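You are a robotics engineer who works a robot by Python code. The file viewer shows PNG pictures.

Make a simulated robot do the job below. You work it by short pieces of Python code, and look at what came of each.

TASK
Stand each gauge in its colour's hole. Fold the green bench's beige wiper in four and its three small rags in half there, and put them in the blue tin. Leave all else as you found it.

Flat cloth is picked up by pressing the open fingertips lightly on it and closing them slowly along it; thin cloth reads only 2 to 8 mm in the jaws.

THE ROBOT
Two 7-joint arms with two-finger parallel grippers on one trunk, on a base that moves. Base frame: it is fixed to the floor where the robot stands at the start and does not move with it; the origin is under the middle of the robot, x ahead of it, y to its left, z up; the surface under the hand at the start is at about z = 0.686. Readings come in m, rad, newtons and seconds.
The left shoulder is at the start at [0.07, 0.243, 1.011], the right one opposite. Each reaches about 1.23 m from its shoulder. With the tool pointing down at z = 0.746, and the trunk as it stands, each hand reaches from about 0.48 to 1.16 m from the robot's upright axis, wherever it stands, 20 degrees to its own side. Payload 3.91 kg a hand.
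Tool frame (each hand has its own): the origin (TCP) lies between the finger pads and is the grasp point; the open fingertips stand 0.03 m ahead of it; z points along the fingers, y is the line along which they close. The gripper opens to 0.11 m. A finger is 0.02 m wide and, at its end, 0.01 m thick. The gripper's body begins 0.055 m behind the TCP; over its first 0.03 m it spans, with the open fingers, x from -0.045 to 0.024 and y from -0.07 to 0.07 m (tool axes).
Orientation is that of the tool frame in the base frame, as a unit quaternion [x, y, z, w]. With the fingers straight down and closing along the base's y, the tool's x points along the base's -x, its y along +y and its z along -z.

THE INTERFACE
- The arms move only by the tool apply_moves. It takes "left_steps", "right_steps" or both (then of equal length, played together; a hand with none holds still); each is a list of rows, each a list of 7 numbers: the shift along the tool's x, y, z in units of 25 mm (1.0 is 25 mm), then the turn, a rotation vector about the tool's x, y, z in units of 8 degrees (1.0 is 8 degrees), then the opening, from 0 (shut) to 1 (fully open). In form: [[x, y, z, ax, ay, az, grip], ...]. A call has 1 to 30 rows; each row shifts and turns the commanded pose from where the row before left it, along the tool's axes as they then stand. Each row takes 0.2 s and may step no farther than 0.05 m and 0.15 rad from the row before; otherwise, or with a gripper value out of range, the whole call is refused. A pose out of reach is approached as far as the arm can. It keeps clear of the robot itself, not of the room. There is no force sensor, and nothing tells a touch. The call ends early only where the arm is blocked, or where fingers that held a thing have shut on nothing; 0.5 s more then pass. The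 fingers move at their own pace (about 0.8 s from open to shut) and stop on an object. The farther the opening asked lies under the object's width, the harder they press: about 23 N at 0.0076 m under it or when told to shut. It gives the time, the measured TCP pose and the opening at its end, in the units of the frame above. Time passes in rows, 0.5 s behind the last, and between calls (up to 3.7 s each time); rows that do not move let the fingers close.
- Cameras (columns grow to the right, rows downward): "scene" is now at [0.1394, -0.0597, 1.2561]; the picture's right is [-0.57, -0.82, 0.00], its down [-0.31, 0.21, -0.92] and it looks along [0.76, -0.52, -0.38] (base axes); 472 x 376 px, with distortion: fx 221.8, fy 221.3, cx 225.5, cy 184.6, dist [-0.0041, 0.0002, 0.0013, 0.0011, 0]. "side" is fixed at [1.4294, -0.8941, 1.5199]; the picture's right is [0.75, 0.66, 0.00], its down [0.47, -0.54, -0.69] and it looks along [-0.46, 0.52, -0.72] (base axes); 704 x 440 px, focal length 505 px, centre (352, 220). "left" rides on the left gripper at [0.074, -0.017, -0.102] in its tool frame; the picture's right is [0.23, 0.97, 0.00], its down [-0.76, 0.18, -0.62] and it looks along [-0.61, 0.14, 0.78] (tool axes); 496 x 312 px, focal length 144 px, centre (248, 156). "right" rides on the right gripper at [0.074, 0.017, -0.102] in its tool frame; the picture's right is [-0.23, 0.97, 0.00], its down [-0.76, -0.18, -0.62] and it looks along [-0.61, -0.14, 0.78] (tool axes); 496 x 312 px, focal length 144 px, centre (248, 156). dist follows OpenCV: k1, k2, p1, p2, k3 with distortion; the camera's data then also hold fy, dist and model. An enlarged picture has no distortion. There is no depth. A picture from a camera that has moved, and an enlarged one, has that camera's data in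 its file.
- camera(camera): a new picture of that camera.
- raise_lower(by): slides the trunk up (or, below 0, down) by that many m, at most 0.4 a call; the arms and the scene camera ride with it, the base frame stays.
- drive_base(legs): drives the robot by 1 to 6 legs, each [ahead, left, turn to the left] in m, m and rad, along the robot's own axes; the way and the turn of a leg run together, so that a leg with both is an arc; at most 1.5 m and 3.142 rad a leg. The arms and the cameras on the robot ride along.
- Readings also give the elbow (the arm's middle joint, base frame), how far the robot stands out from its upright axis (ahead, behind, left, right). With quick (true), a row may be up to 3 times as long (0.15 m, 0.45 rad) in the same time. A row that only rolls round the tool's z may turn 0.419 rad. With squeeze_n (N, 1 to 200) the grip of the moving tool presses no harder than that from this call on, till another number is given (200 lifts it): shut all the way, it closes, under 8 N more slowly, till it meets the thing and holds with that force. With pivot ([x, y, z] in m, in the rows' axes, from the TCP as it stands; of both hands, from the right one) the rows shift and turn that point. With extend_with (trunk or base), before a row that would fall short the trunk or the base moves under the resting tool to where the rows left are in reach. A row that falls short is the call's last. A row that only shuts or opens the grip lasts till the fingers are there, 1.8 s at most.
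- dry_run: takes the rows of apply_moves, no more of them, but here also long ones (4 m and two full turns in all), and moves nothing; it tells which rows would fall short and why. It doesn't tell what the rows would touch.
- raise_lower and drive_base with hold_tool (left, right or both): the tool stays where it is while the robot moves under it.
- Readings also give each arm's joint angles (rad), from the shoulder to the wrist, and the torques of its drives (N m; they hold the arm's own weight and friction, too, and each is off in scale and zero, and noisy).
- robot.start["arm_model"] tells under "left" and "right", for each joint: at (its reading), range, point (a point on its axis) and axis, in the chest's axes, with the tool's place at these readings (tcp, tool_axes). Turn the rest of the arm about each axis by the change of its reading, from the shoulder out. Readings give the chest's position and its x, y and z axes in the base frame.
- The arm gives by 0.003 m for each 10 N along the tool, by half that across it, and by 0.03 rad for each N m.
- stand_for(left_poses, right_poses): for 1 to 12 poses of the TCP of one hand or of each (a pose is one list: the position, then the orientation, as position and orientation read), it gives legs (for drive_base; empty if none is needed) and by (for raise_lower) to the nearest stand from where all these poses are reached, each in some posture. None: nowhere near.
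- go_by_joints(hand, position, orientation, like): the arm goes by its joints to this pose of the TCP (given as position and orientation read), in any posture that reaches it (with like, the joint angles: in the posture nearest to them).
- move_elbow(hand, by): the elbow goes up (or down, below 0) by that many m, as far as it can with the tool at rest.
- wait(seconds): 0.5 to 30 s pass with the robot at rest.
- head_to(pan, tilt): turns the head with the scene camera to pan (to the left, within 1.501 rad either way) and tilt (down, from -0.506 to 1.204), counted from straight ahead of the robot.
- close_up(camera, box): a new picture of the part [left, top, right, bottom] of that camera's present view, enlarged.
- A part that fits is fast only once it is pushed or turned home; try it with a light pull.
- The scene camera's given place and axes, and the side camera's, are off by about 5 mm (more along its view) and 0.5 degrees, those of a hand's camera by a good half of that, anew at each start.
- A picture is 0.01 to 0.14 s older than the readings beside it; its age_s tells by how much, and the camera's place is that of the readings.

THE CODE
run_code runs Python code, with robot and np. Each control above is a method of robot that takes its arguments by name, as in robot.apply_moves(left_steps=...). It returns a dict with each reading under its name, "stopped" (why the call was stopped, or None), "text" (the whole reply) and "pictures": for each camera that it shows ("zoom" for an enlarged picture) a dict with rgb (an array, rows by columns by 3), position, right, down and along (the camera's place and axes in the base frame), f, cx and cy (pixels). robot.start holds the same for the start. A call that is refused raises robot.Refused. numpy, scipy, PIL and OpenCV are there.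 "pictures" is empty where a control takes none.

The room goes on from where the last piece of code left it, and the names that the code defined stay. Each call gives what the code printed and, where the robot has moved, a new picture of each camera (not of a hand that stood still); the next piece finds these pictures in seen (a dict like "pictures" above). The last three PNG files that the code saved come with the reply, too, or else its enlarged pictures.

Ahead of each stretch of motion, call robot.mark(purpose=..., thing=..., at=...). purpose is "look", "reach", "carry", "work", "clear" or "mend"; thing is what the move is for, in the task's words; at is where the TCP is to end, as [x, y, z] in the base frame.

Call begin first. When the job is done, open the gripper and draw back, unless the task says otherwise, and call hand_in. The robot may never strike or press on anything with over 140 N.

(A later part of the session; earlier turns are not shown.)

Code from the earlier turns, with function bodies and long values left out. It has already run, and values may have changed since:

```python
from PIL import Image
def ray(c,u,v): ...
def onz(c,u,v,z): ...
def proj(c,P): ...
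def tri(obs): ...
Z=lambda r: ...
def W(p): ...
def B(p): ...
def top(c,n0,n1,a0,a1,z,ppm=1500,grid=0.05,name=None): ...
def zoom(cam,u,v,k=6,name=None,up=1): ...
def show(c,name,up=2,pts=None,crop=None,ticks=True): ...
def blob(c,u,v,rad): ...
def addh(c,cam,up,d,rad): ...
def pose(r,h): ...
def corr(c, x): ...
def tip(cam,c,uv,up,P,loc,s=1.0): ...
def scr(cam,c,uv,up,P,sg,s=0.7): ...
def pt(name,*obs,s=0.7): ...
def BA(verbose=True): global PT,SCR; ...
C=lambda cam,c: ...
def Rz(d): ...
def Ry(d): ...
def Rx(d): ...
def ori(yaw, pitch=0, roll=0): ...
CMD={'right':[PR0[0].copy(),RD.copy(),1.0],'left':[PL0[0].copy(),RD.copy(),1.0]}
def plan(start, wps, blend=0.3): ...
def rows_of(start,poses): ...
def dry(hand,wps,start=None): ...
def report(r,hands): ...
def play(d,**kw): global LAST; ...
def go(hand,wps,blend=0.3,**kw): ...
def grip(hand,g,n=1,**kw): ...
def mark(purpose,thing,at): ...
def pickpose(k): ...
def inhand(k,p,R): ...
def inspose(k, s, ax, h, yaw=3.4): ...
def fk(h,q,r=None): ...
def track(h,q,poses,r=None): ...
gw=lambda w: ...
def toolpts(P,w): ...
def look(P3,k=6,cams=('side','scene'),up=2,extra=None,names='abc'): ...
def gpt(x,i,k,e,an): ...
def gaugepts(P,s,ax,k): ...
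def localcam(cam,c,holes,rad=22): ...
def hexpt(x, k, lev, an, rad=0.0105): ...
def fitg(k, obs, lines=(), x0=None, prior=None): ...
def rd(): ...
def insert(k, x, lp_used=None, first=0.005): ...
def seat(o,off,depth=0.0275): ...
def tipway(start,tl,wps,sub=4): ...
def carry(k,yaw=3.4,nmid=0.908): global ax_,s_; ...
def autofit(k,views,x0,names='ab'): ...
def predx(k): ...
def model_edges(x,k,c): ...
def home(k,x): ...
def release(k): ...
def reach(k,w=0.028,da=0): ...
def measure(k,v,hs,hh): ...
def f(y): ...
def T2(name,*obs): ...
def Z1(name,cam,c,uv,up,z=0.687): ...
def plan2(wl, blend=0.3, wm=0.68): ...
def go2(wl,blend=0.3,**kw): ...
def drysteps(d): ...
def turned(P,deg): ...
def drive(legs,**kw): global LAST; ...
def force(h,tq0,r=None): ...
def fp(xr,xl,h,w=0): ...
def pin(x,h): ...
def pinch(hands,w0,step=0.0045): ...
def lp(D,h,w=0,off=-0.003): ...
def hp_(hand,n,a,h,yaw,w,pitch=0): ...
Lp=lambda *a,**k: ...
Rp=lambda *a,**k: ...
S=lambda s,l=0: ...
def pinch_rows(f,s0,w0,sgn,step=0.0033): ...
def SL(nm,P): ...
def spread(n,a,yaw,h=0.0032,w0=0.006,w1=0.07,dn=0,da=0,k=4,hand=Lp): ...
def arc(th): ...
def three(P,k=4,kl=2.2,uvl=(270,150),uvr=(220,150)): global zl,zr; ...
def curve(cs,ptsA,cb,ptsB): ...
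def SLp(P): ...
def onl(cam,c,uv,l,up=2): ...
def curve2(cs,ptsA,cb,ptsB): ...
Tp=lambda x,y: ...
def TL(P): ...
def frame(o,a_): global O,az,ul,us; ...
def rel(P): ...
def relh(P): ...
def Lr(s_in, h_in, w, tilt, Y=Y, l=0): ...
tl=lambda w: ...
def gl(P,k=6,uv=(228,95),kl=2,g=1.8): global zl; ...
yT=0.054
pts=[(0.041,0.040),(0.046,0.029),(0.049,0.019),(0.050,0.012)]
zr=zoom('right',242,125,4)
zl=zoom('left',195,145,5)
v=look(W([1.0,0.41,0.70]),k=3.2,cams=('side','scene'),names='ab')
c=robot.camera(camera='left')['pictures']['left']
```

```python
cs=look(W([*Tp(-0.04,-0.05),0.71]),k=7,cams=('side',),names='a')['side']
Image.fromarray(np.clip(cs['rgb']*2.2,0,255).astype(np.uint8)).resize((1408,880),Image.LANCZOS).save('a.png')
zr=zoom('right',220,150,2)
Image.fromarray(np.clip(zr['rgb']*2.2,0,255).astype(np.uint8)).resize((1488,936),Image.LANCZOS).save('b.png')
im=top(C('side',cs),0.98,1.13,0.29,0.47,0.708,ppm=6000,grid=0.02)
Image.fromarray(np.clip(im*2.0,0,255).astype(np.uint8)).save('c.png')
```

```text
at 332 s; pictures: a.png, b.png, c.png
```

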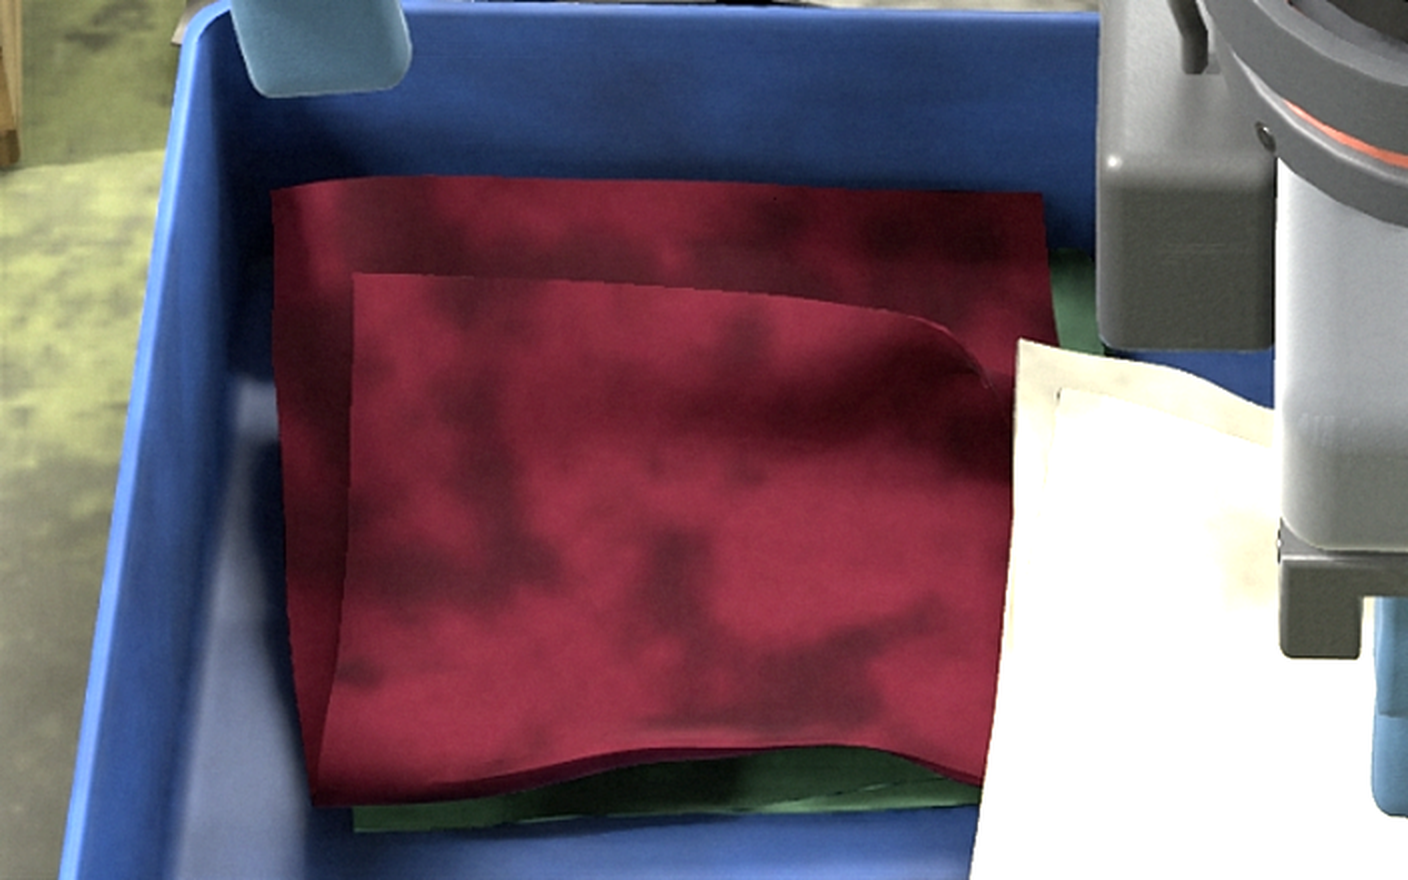

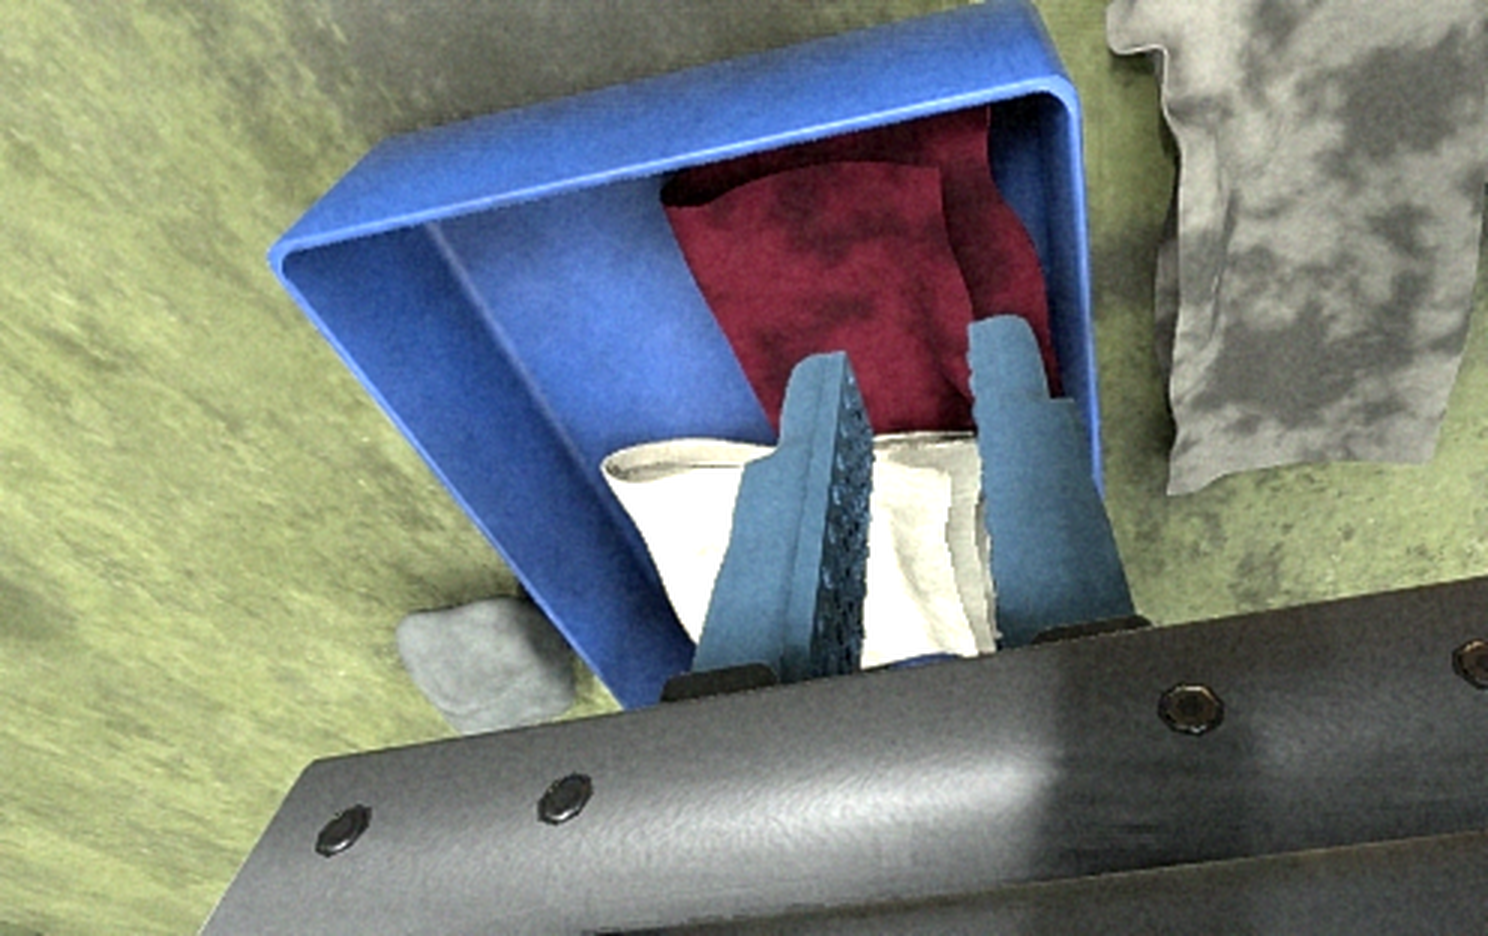

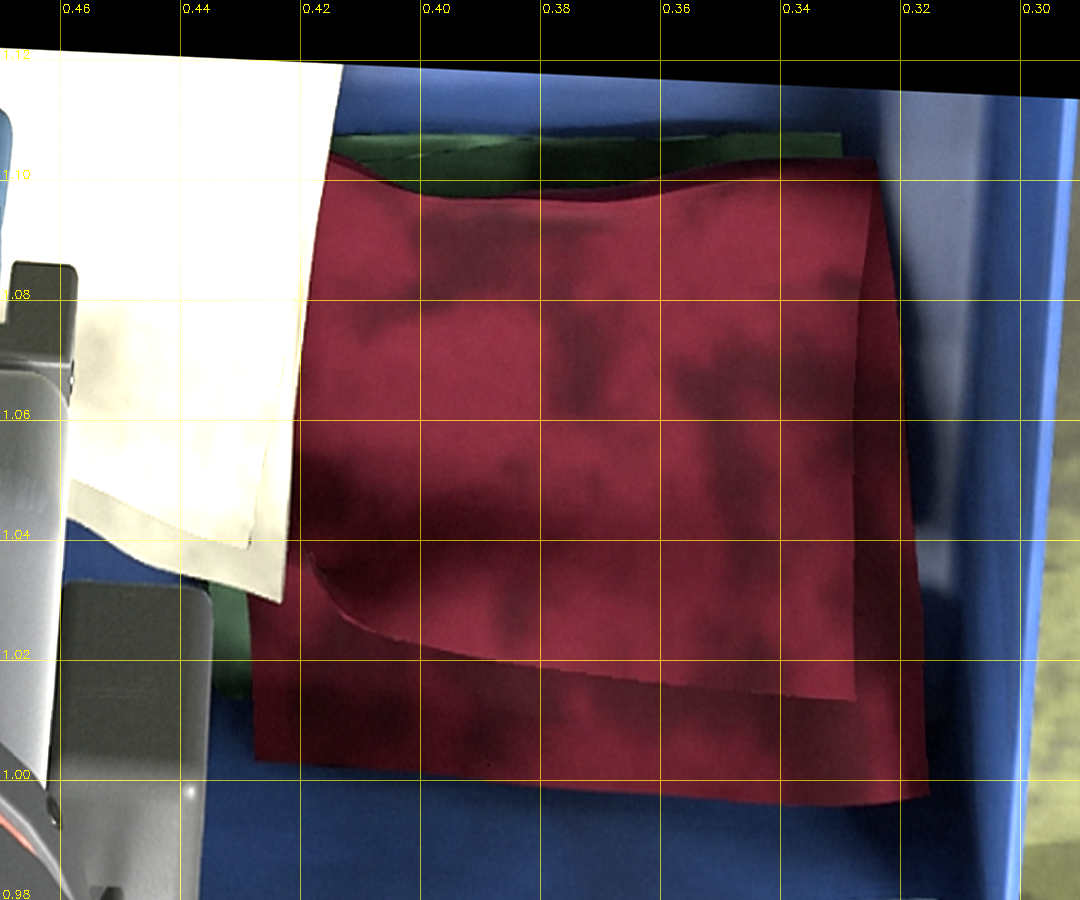

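```python
P=W([1.035,0.42,0.71])
o=[]
for cam in ('left','right'):
    b=robot.camera(camera=cam)['pictures'][cam]
    u,v_=proj(C(cam,b),P)
    z=zoom(cam,u,v_,5);globals()['z_'+cam]=z
    Image.fromarray(np.clip(z['rgb']*2.4,0,255).astype(np.uint8)).resize((1488,936),Image.LANCZOS).save(('a' if cam=='left' else 'b')+'.png')
cs2=look(P,k=14,cams=('side',),names='c')['side']
Image.fromarray(np.clip(cs2['rgb']*np.array([3,3,3]),0,255).astype(np.uint8)).resize((1408,880),Image.LANCZOS).save('c.png')
```

```text
at 332 s; pictures: a.png, b.png, c.png
```

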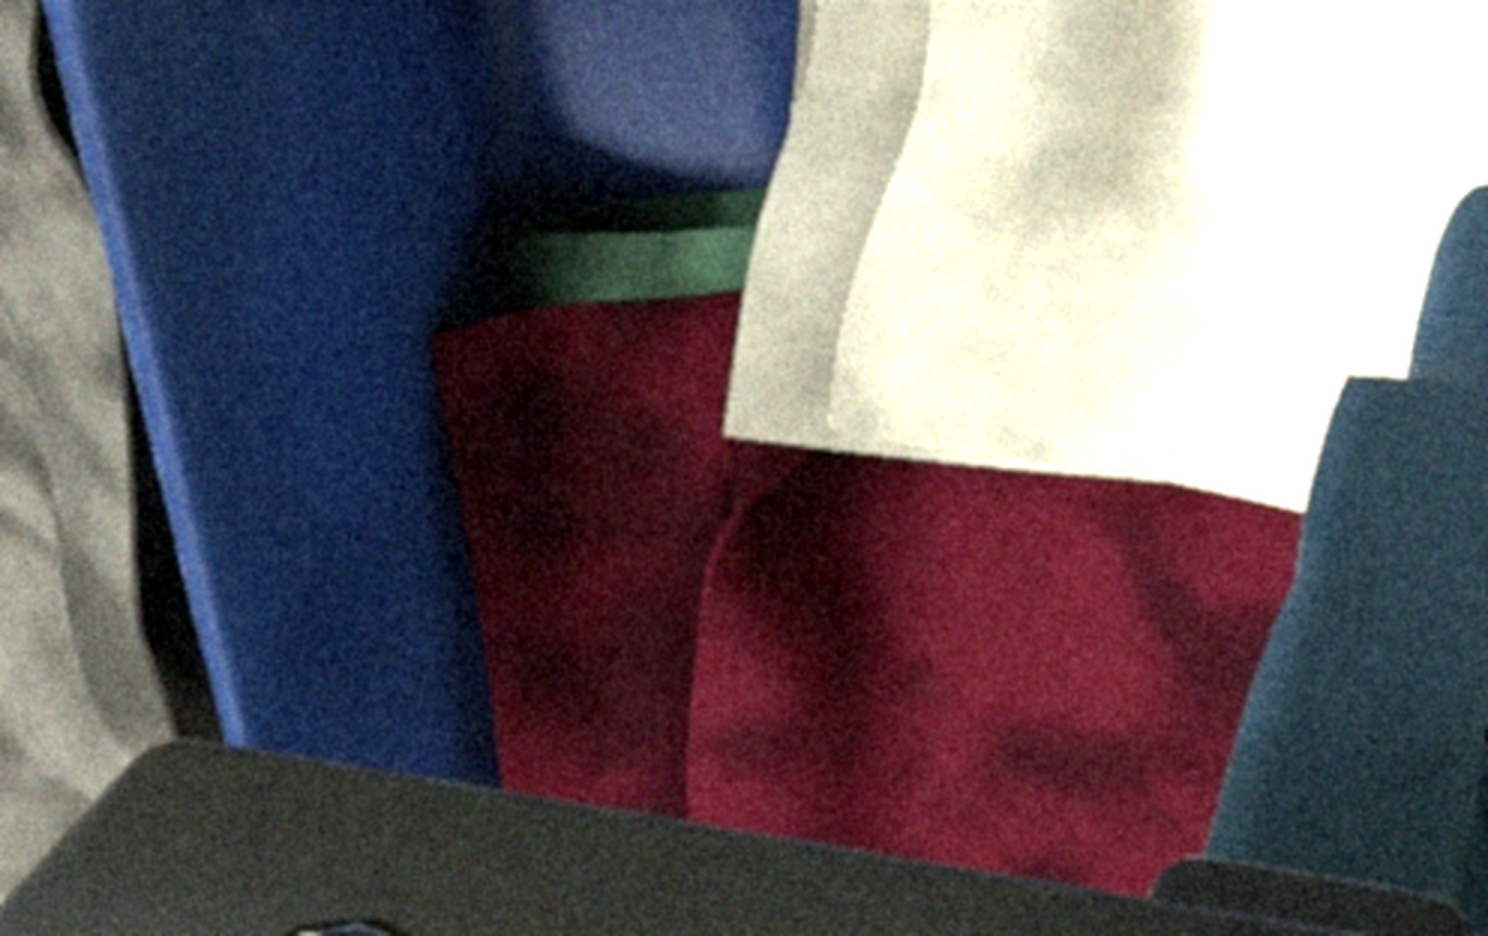

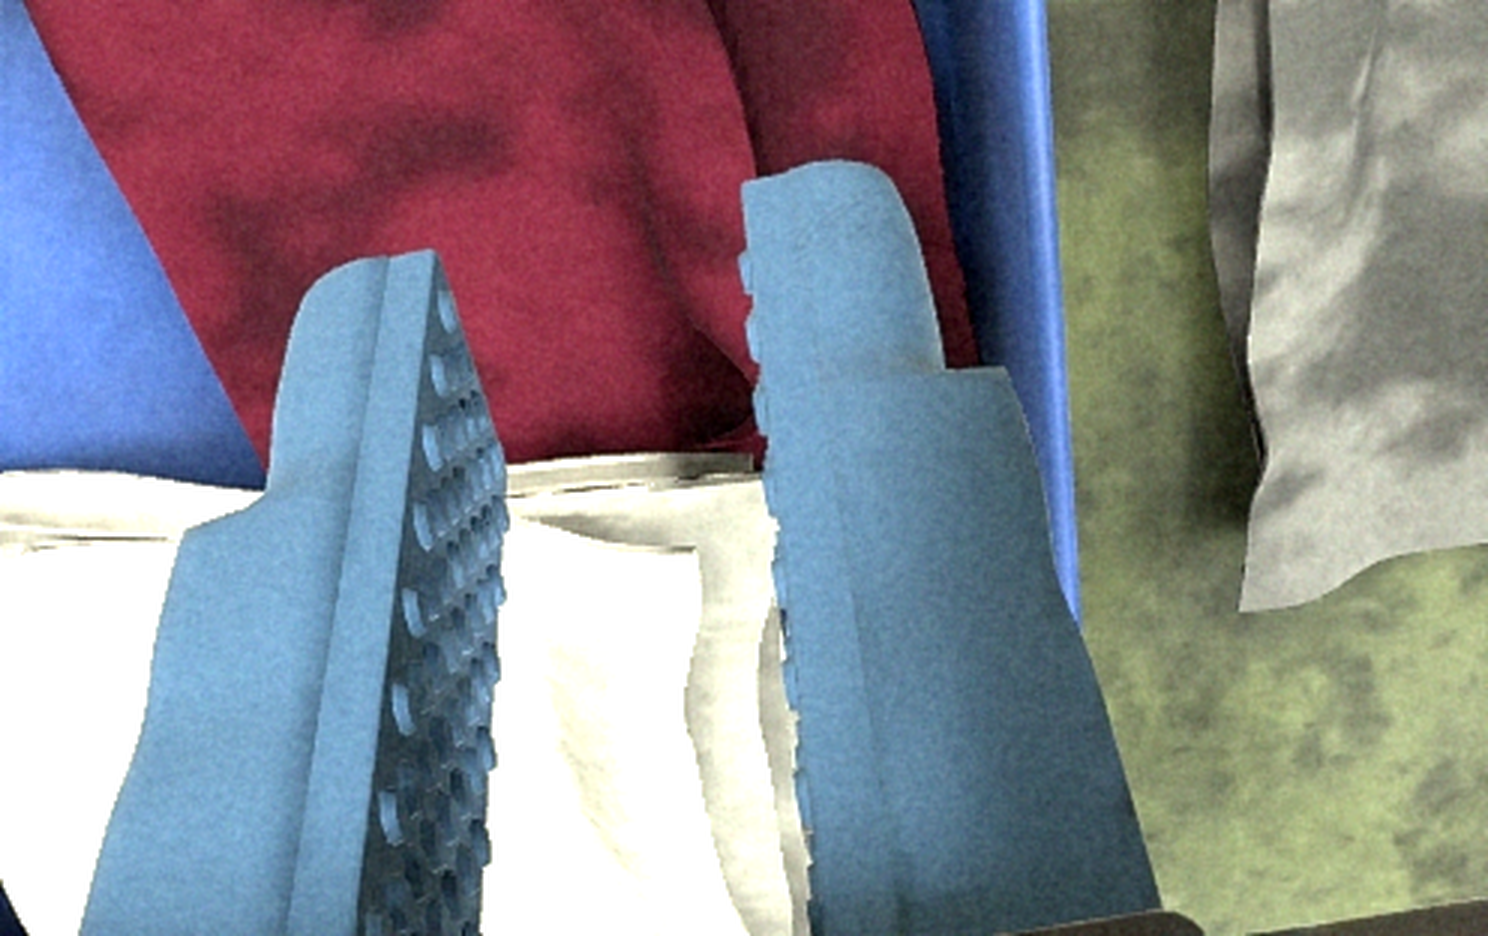

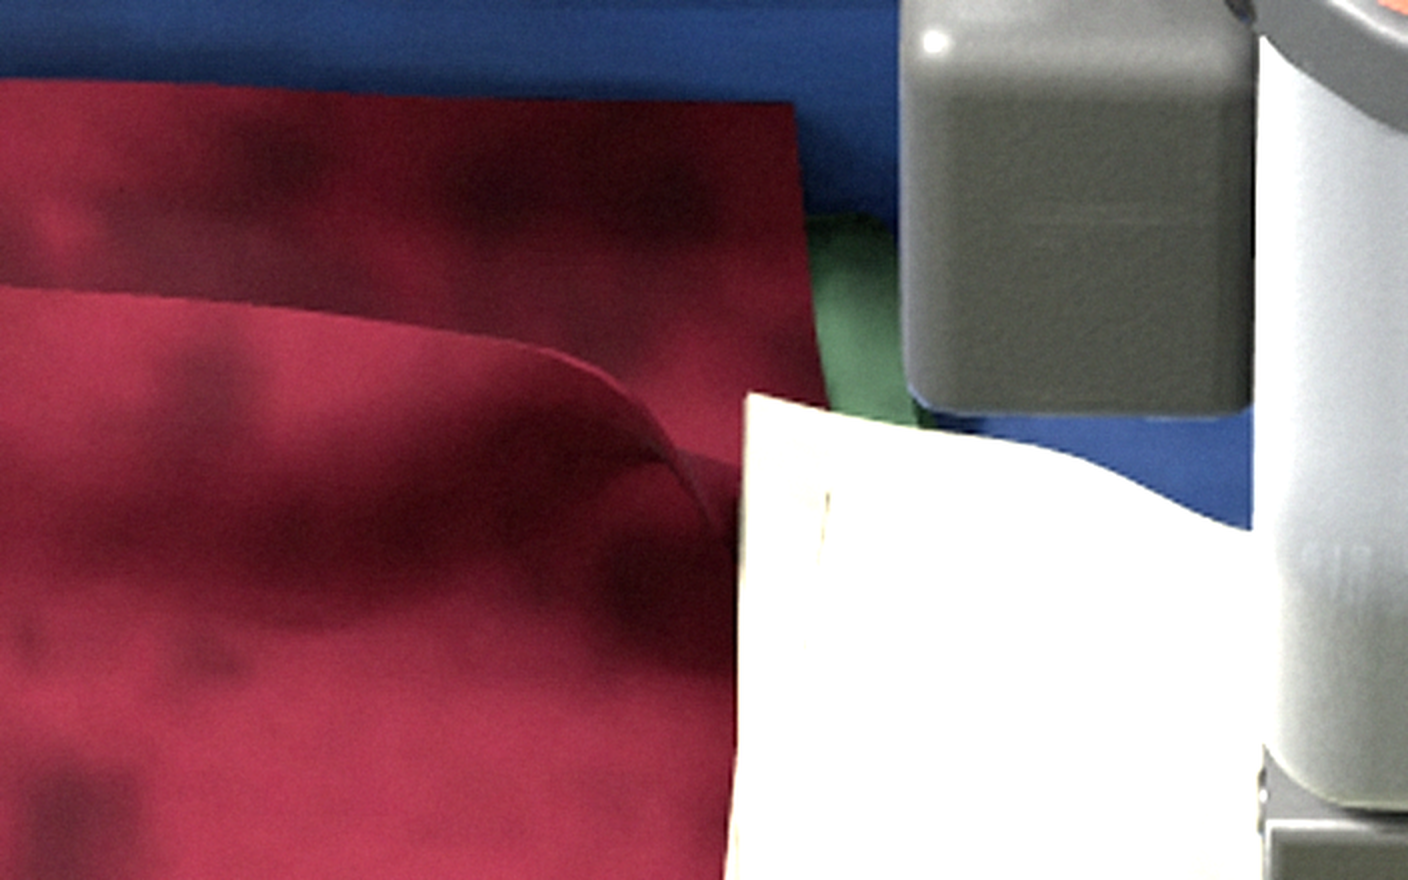

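```python
for nm,obs in [('low-left',[('side',cs,(1043,194),2),('left',z_left,(428,335),3)]),
 ('wiper corner',[('side',cs,(1018,340),2),('left',z_left,(725,437),3)]),
 ('top-right',[('side',cs,(353,273),2),('right',zr,(940,168),3)]),
 ('crease-right',[('side',cs,(315,795),2),('right',zr,(668,205),3)])]:
    P=T2(nm,*obs);print('   tin',TL(P),'h',round(P[2]-0.686,4))
# edge curve by epipolar matching
el=np.array([(690,810),(690,750),(695,680),(702,610),(710,560),(725,525),(745,503),(775,482),(805,458)],float)
es=np.array([(0,287),(200,300),(400,325),(520,343),(580,365),(630,400),(670,450),(700,500),(712,525)],float)
def dens(p,n=200):
    t=np.r_[0,np.cumsum(np.linalg.norm(np.diff(p,axis=0),axis=1))];s=np.linspace(0,t[-1],n);return np.c_[np.interp(s,t,p[:,0]),np.interp(s,t,p[:,1])]
for q in es:
    best=None
    for p in dens(el,120):
        P,e=tri([(C('side',cs2),q[0]/2,q[1]/2),(C('left',z_left),p[0]/3,p[1]/3)])
        if best is None or e[0]<best[0]: best=(e[0],B(P),p)
    print(q,best[2].round(),TL(best[1]),round(best[1][2]-0.686,4),round(best[0]*1000,2))
```

```text
low-left [1.0039 0.4281 0.7068] 1.1
   tin [-0.0861 -0.0027] h 0.0208
wiper corner [1.0331 0.4233 0.7108] 1.1
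   tin [-0.0566 -0.0053] h 0.0248
top-right [1.0225 0.3284 0.72  ] 0.2
   tin [-0.0606 -0.1007] h 0.034
crease-right [1.096  0.3249 0.7004] 1.3
   tin [ 0.013  -0.0991] h 0.0144
[  0. 287.] [690. 810.] [-0.065  -0.0599] 0.0231 2.21
[200. 300.] [690. 803.] [-0.0576 -0.045 ] 0.0352 0.03
[400. 325.] [694. 694.] [-0.0567 -0.0306] 0.0339 0.04
[520. 343.] [700. 625.] [-0.0559 -0.0219] 0.0331 0.02
[580. 365.] [707. 576.] [-0.0559 -0.0176] 0.0305 0.02
[630. 400.] [723. 529.] [-0.0554 -0.0141] 0.0271 0.03
[670. 450.] [755. 496.] [-0.0531 -0.0111] 0.0245 0.04
[700. 500.] [789. 470.] [-0.0504 -0.0089] 0.0221 0.03
[712. 525.] [805. 458.] [-0.0493 -0.008 ] 0.0207 0.06
at 332 s; pictures: none, as the robot has not moved
```

```python
wl=[({'left':Lp(1.03,0.53,0.11,-93,0.03),'right':Rp(*Tp(-0.044,-0.07),0.10,87,0.012,3)},0.16),
    ({'left':Lp(0.90,0.535,0.10,-92,0.038),'right':Rp(*Tp(-0.033,-0.024),0.07,86,0.004)},0.16),
    ({'left':Lp(0.885,0.53,0.09,-92,0.038),'right':Rp(*Tp(-0.033,-0.021),0.027,86,0.004)},0.06)]
d=plan2(wl);r=drysteps(d)
if 'every row' in r['text']:
    mark('mend','red rag',d['right'][-1][0]);play(d)
    def redlook(k=7):
        global cs,zr,zl
        cs=look(W([*Tp(-0.04,-0.05),0.71]),k=k,cams=('side',),names='a')['side']
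        Image.fromarray(np.clip(cs['rgb']*2.2,0,255).astype(np.uint8)).resize((1408,880),Image.LANCZOS).save('a.png')
        b=robot.camera(camera='right')['pictures']['right'];u,v_=proj(C('right',b),W([*Tp(-0.04,-0.04),0.71]))
        zr=zoom('right',u,v_,2.5)
        Image.fromarray(np.clip(zr['rgb']*2.2,0,255).astype(np.uint8)).resize((1488,936),Image.LANCZOS).save('b.png')
    redlook()
```

```text
every row is in reach
left B [0.884  0.5295 0.8051] err mm [-0.9599 -0.4948  1.1   ] rot err deg [ 0.2557  0.0159 -0.0566] w 0.0382 elbow [0.6752 0.9856 0.996 ] q [1.539, 0.489, -1.557, 2.072, 1.536, -1.587, -0.372]
right B [1.0554 0.405  0.7425] err mm [-0.1655 -1.0667 -0.3   ] rot err deg [0.     0.     0.1327] w 0.004 elbow [0.9262 0.0133 1.231 ] q [-1.002, 2.527, 0.661, 1.941, 1.866, -0.922, -0.14]
t 335.9 stopped None chest [0.4753, 0.0254, 1.0102]
at 336 s; pictures: scene, right, left, side, a.png, b.png
```

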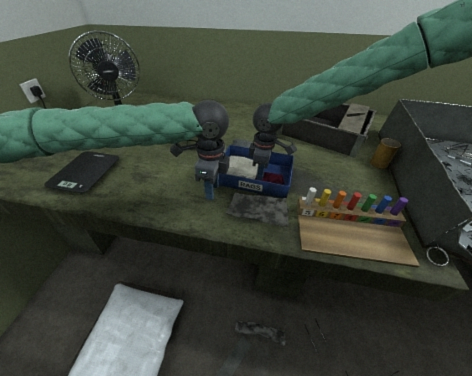

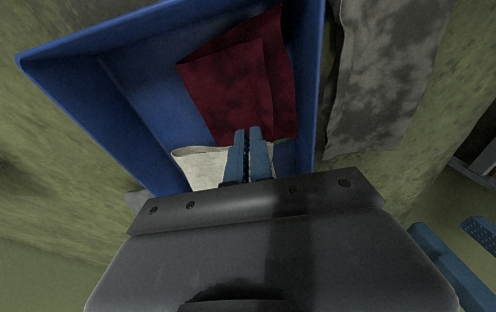

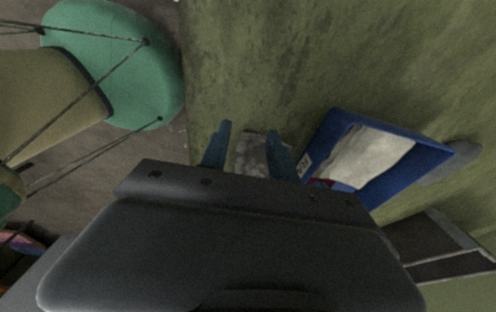

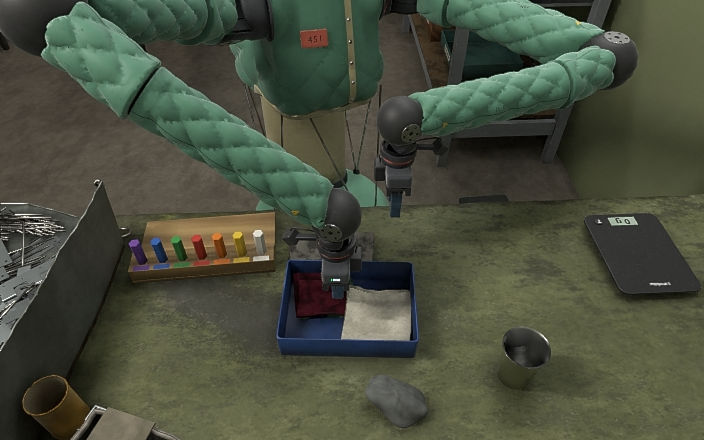

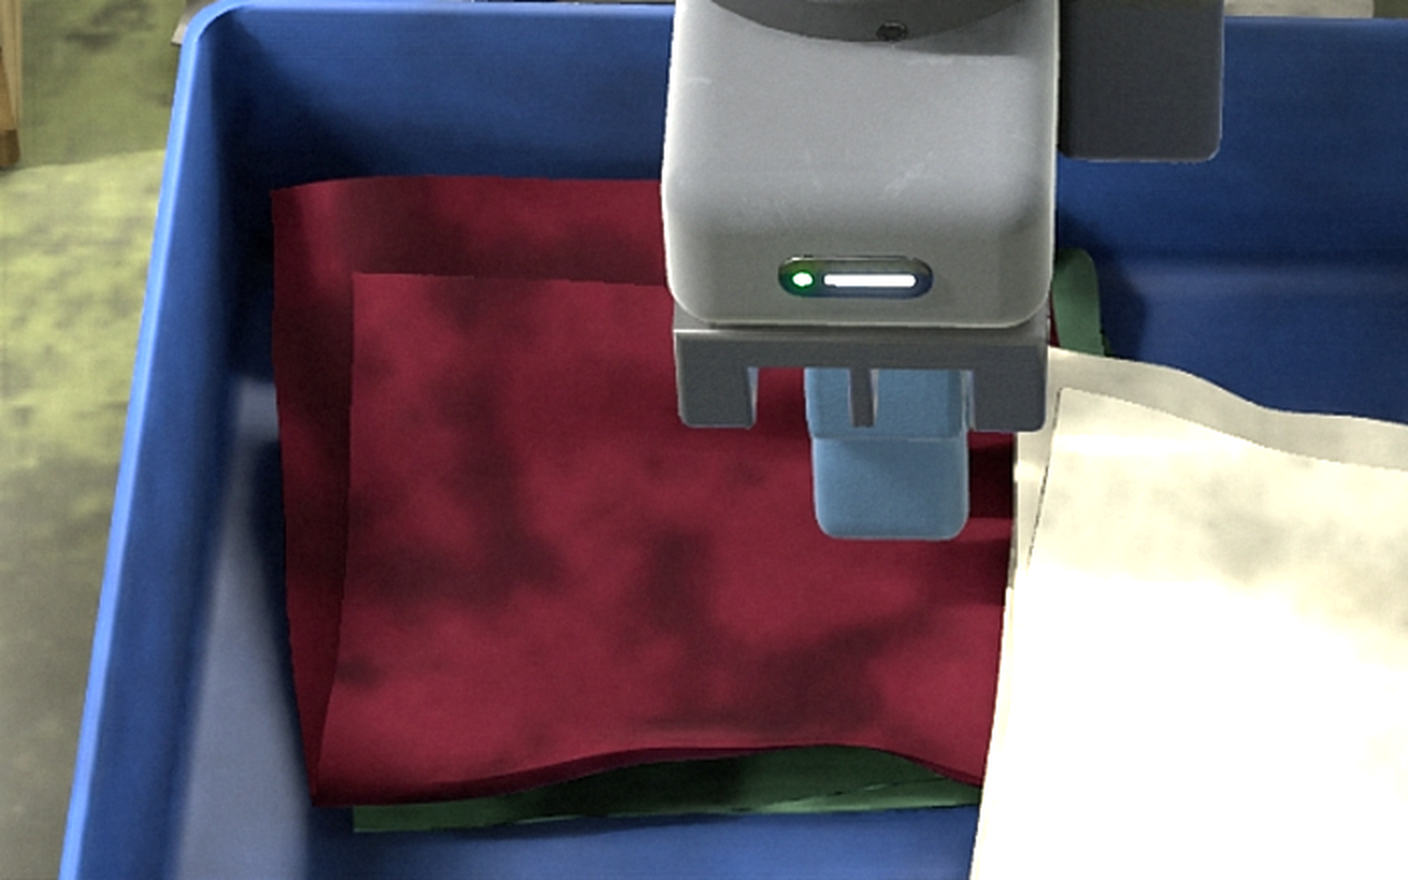

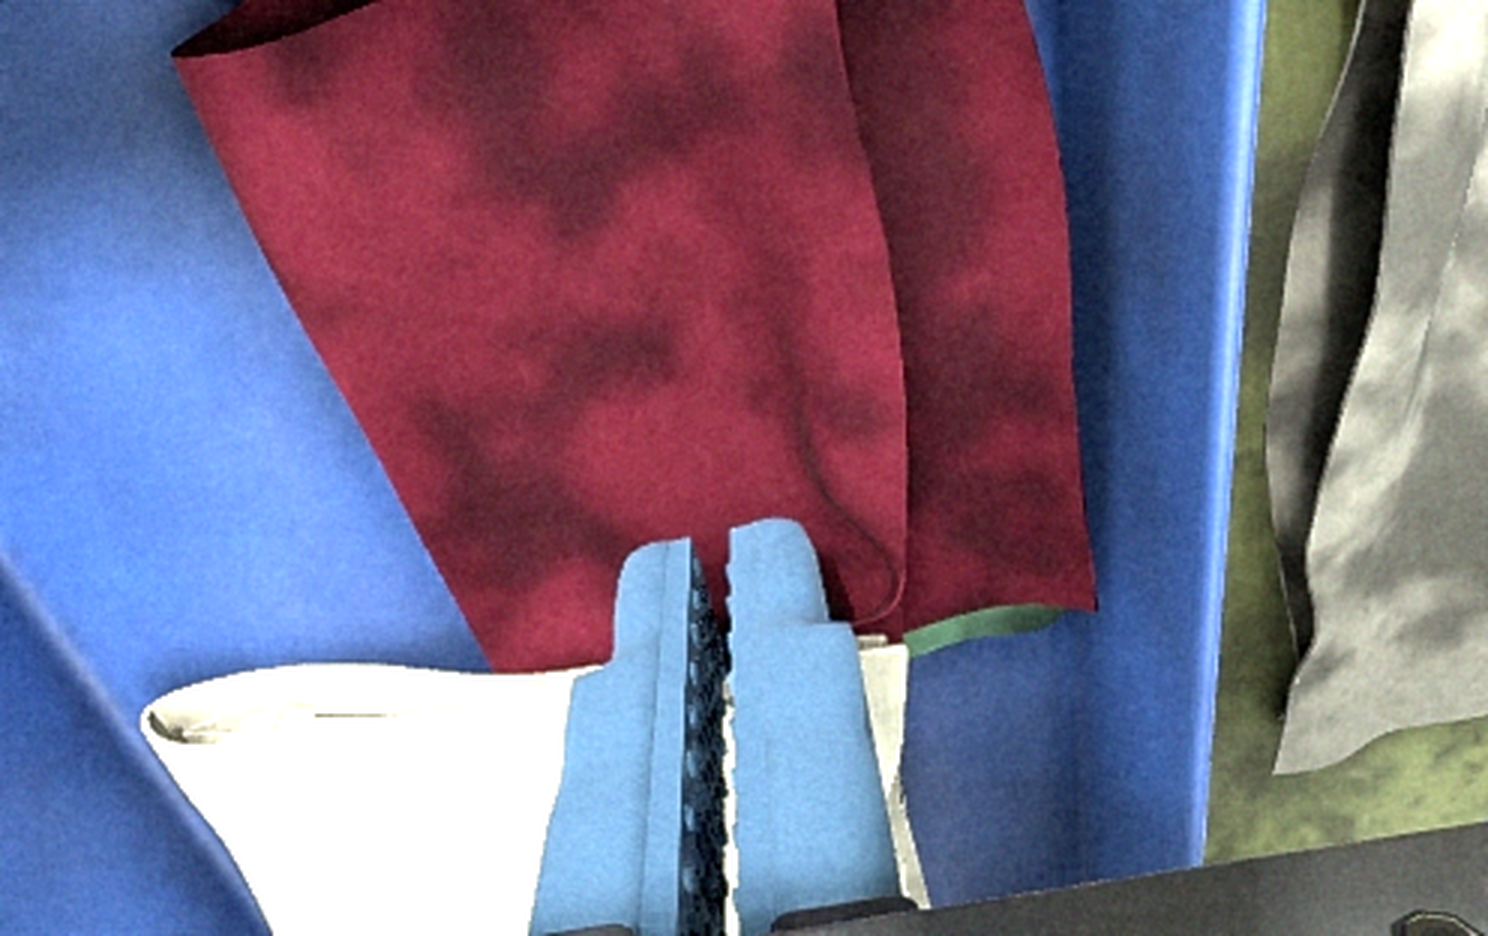

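```python
wl=[({'right':Rp(*Tp(-0.037,-0.019),0.022,86,0.004)},0.03),
    ({'right':Rp(*Tp(-0.052,-0.020),0.020,86,0.004)},0.025),
    ({'right':Rp(*Tp(-0.062,-0.023),0.016,86,0.004)},0.025)]
d=plan2(wl);r=drysteps(d)
if 'every row' in r['text']:
    mark('mend','red rag',d['right'][-1][0]);play(d);redlook()
    b=robot.camera(camera='scene')['pictures']['scene'];u,v_=proj(C('scene',b),W([*Tp(-0.04,-0.02),0.72]));z=zoom('scene',u,v_,6)
    Image.fromarray(np.clip(z['rgb']*2.2,0,255).astype(np.uint8)).resize((944,752),Image.LANCZOS).save('c.png')
```

```text
every row is in reach
right B [1.0262 0.4056 0.7316] err mm [-0.3861 -0.4742 -0.2   ] rot err deg [0.     0.     0.1327] w 0.004 elbow [0.9292 0.0021 1.215 ] q [-1.033, 2.498, 0.703, 2.002, 1.785, -0.941, -0.054]
t 337.7 stopped None chest [0.4752, 0.0254, 1.0098]
at 338 s; pictures: scene, right, side, a.png, b.png, c.png
```

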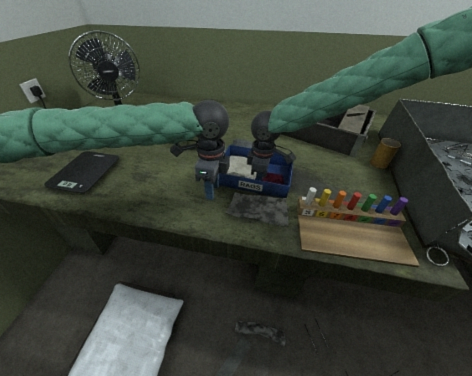

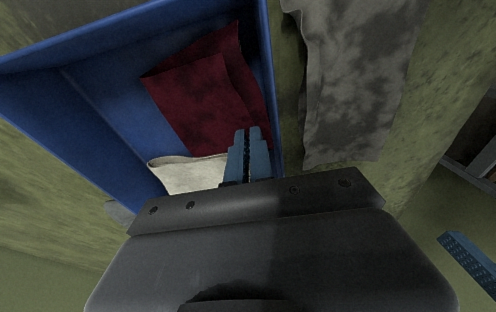

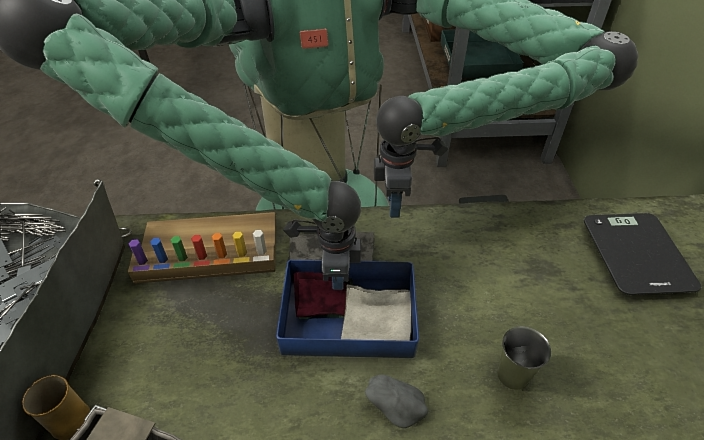

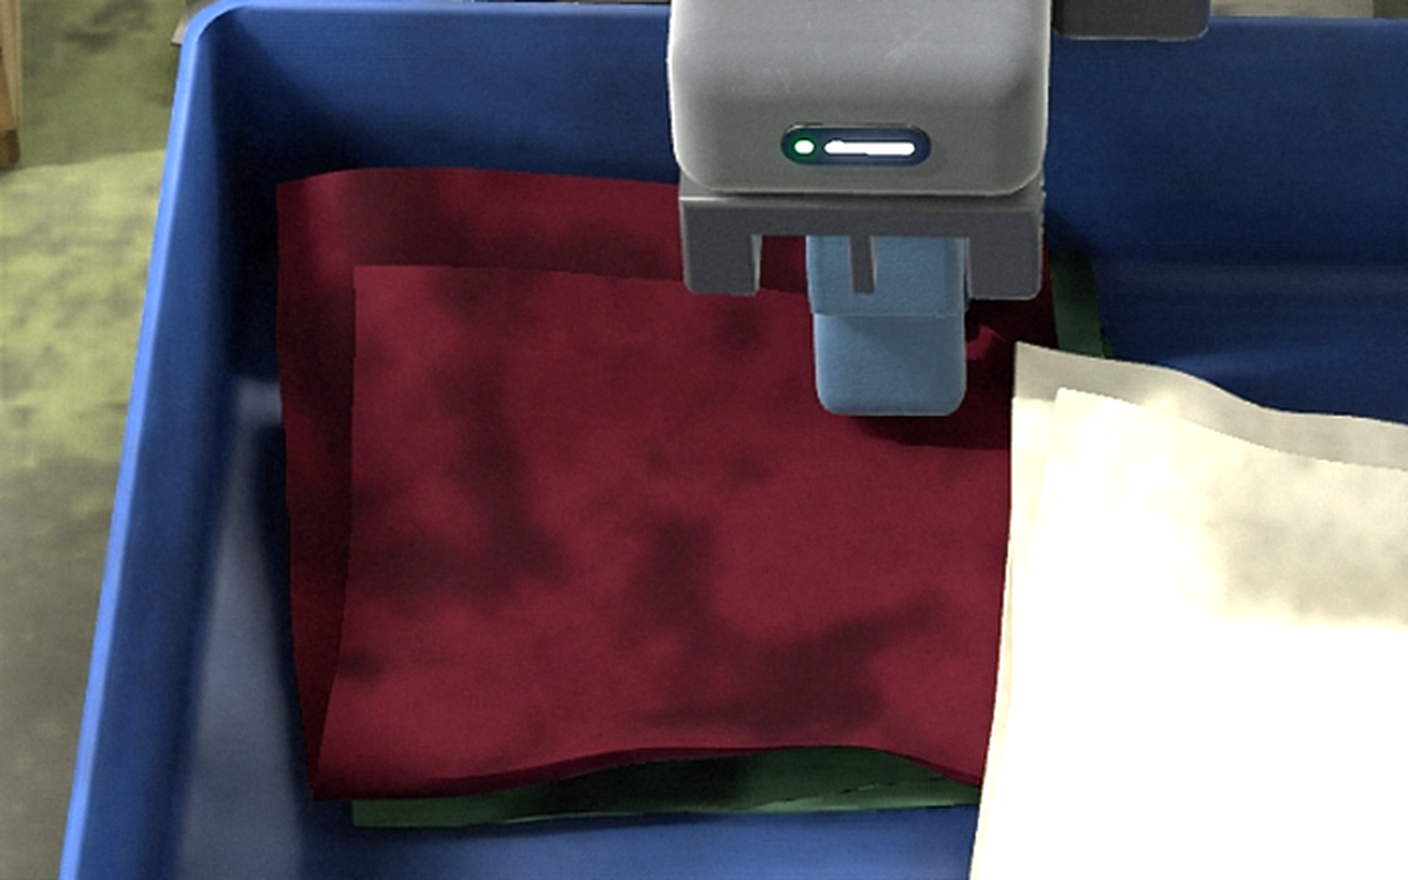

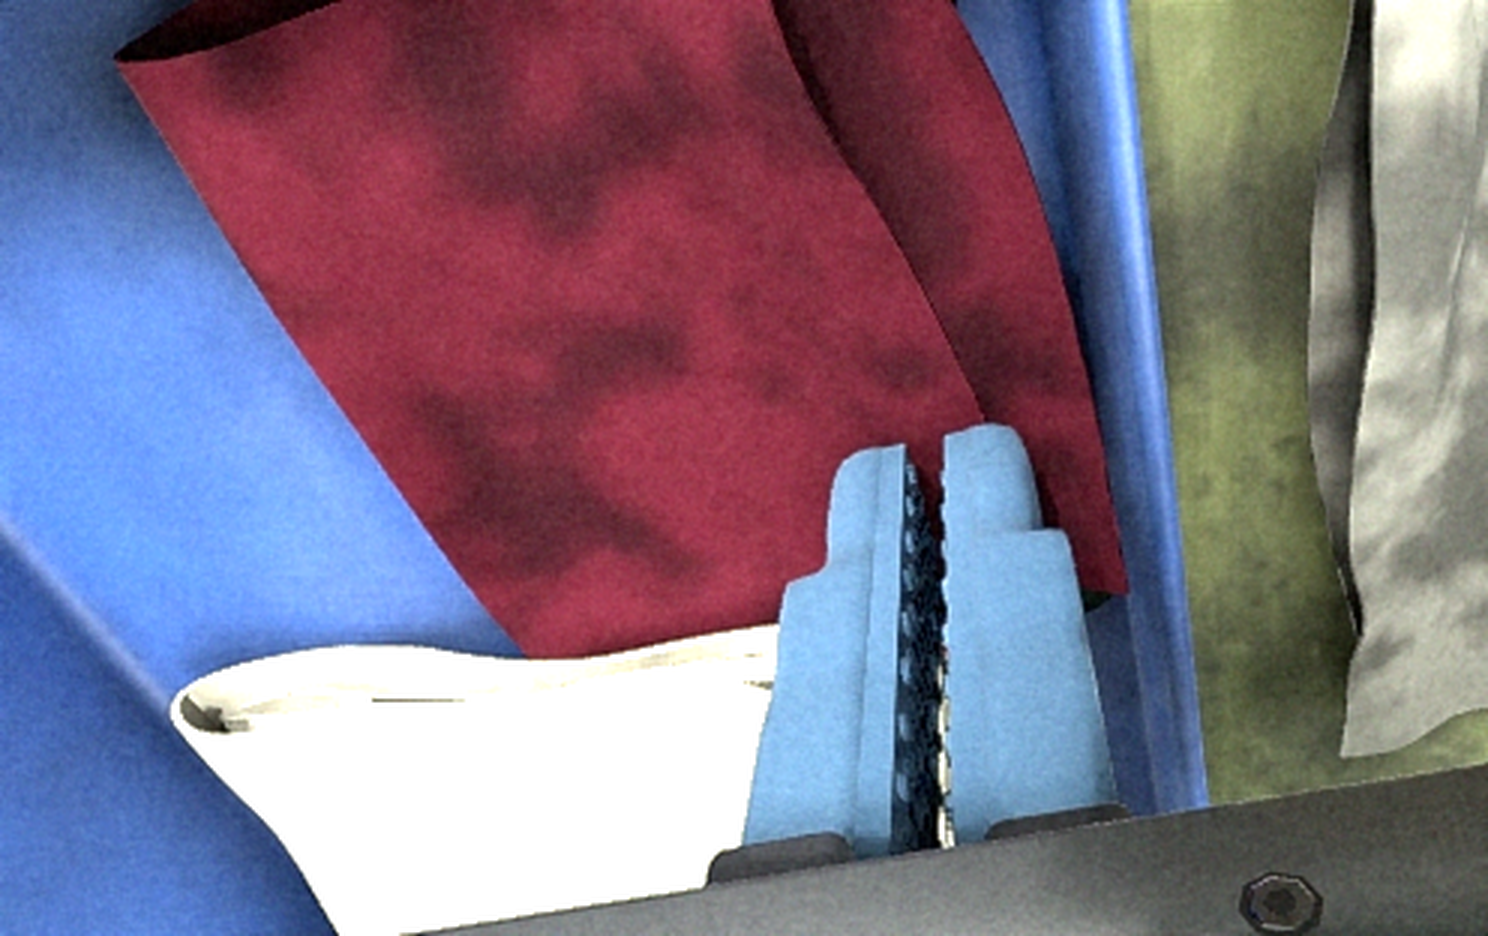

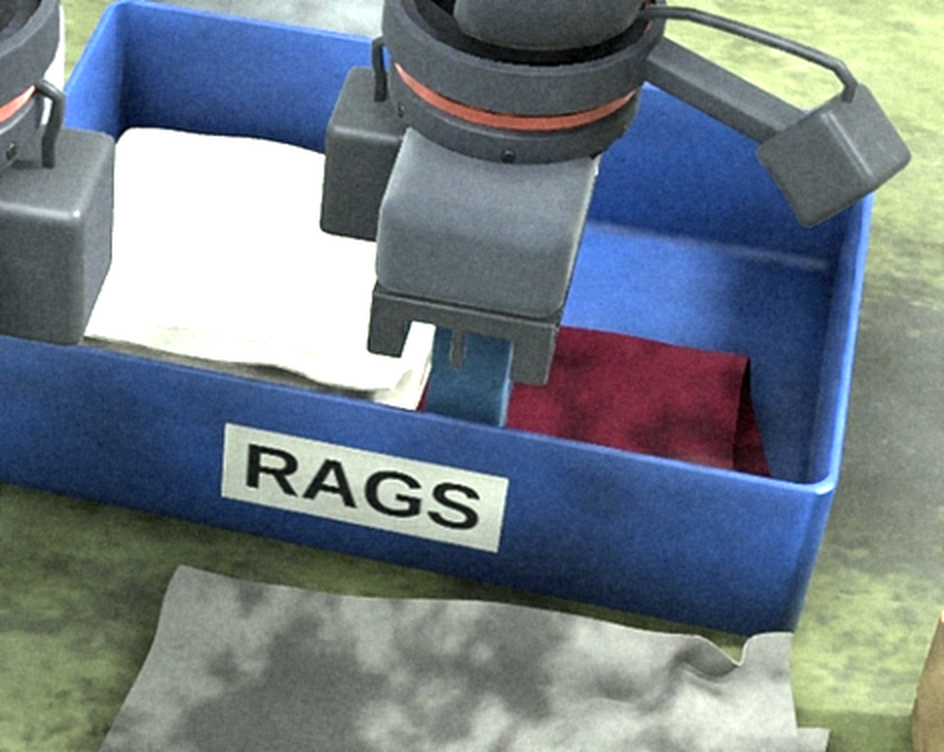

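```python
cs2=look(W([1.03,0.42,0.71]),k=16,cams=('side',),names='c')['side']
Image.fromarray(np.clip(cs2['rgb']*4.0,0,255).astype(np.uint8)).resize((1408,880),Image.LANCZOS).save('c.png')
b=robot.camera(camera='left')['pictures']['left'];u,v_=proj(C('left',b),W([1.035,0.42,0.71]));z=zoom('left',u,v_,6)
Image.fromarray(np.clip(z['rgb']*2.4,0,255).astype(np.uint8)).resize((992,624),Image.LANCZOS).save('a.png')
```

```text
at 338 s; pictures: c.png, a.png
```

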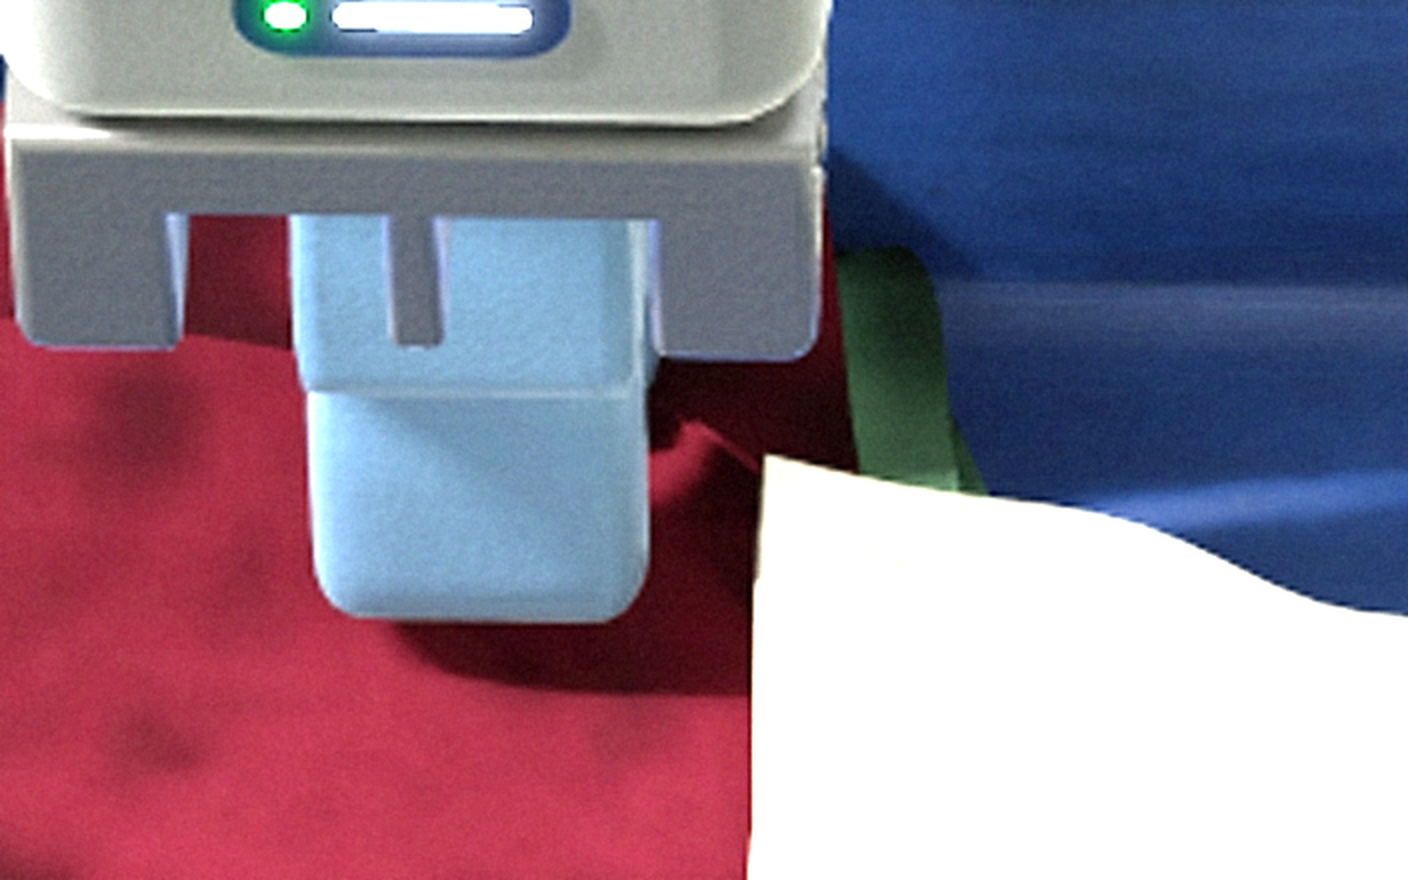

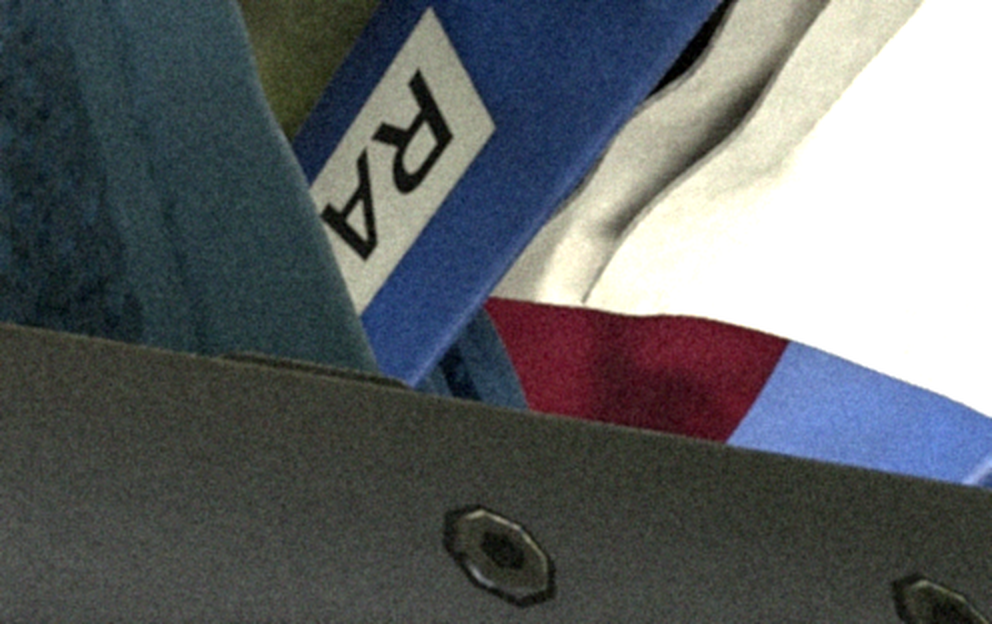

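```python
def Hr(hand,n,a,h,yaw,w,roll=0):
    R=ori(yaw,0,roll);t=W([n,a,0.686+h-(0.002 if hand=='left' else 0.0002)])
    return (t-0.03*R[:,2],R,gw(w))
print('finger direction',B(Hr('right',1,0.4,0,86,0.004,7)[1][:,2]))
wl=[({'right':Hr('right',*Tp(-0.0675,-0.018),0.0165,86,0.004,7)},0.015),
    ({'right':Hr('right',*Tp(-0.0690,0.001),0.016,86,0.004,7)},0.022)]
d=plan2(wl);r=drysteps(d)
if 'every row' in r['text']:
    mark('mend','red rag',d['right'][-1][0]);play(d);redlook()
    cs2=look(W([1.03,0.42,0.71]),k=14,cams=('side',),names='c')['side']
    Image.fromarray(np.clip(cs2['rgb']*3.0,0,255).astype(np.uint8)).resize((1408,880),Image.LANCZOS).save('c.png')
```

```text
finger direction [-0.1216  0.0085 -0.9925]
every row is in reach
right B [1.0242 0.4295 0.7322] err mm [-0.697  -0.7796  0.6236] rot err deg [-0.1189 -0.2438  0.0705] w 0.004 elbow [0.9403 0.0164 1.199 ] q [-1.084, 2.517, 0.761, 1.934, 1.937, -0.991, -0.152]
t 339.5 stopped None chest [0.4754, 0.0254, 1.0098]
at 340 s; pictures: scene, right, side, a.png, b.png, c.png
```

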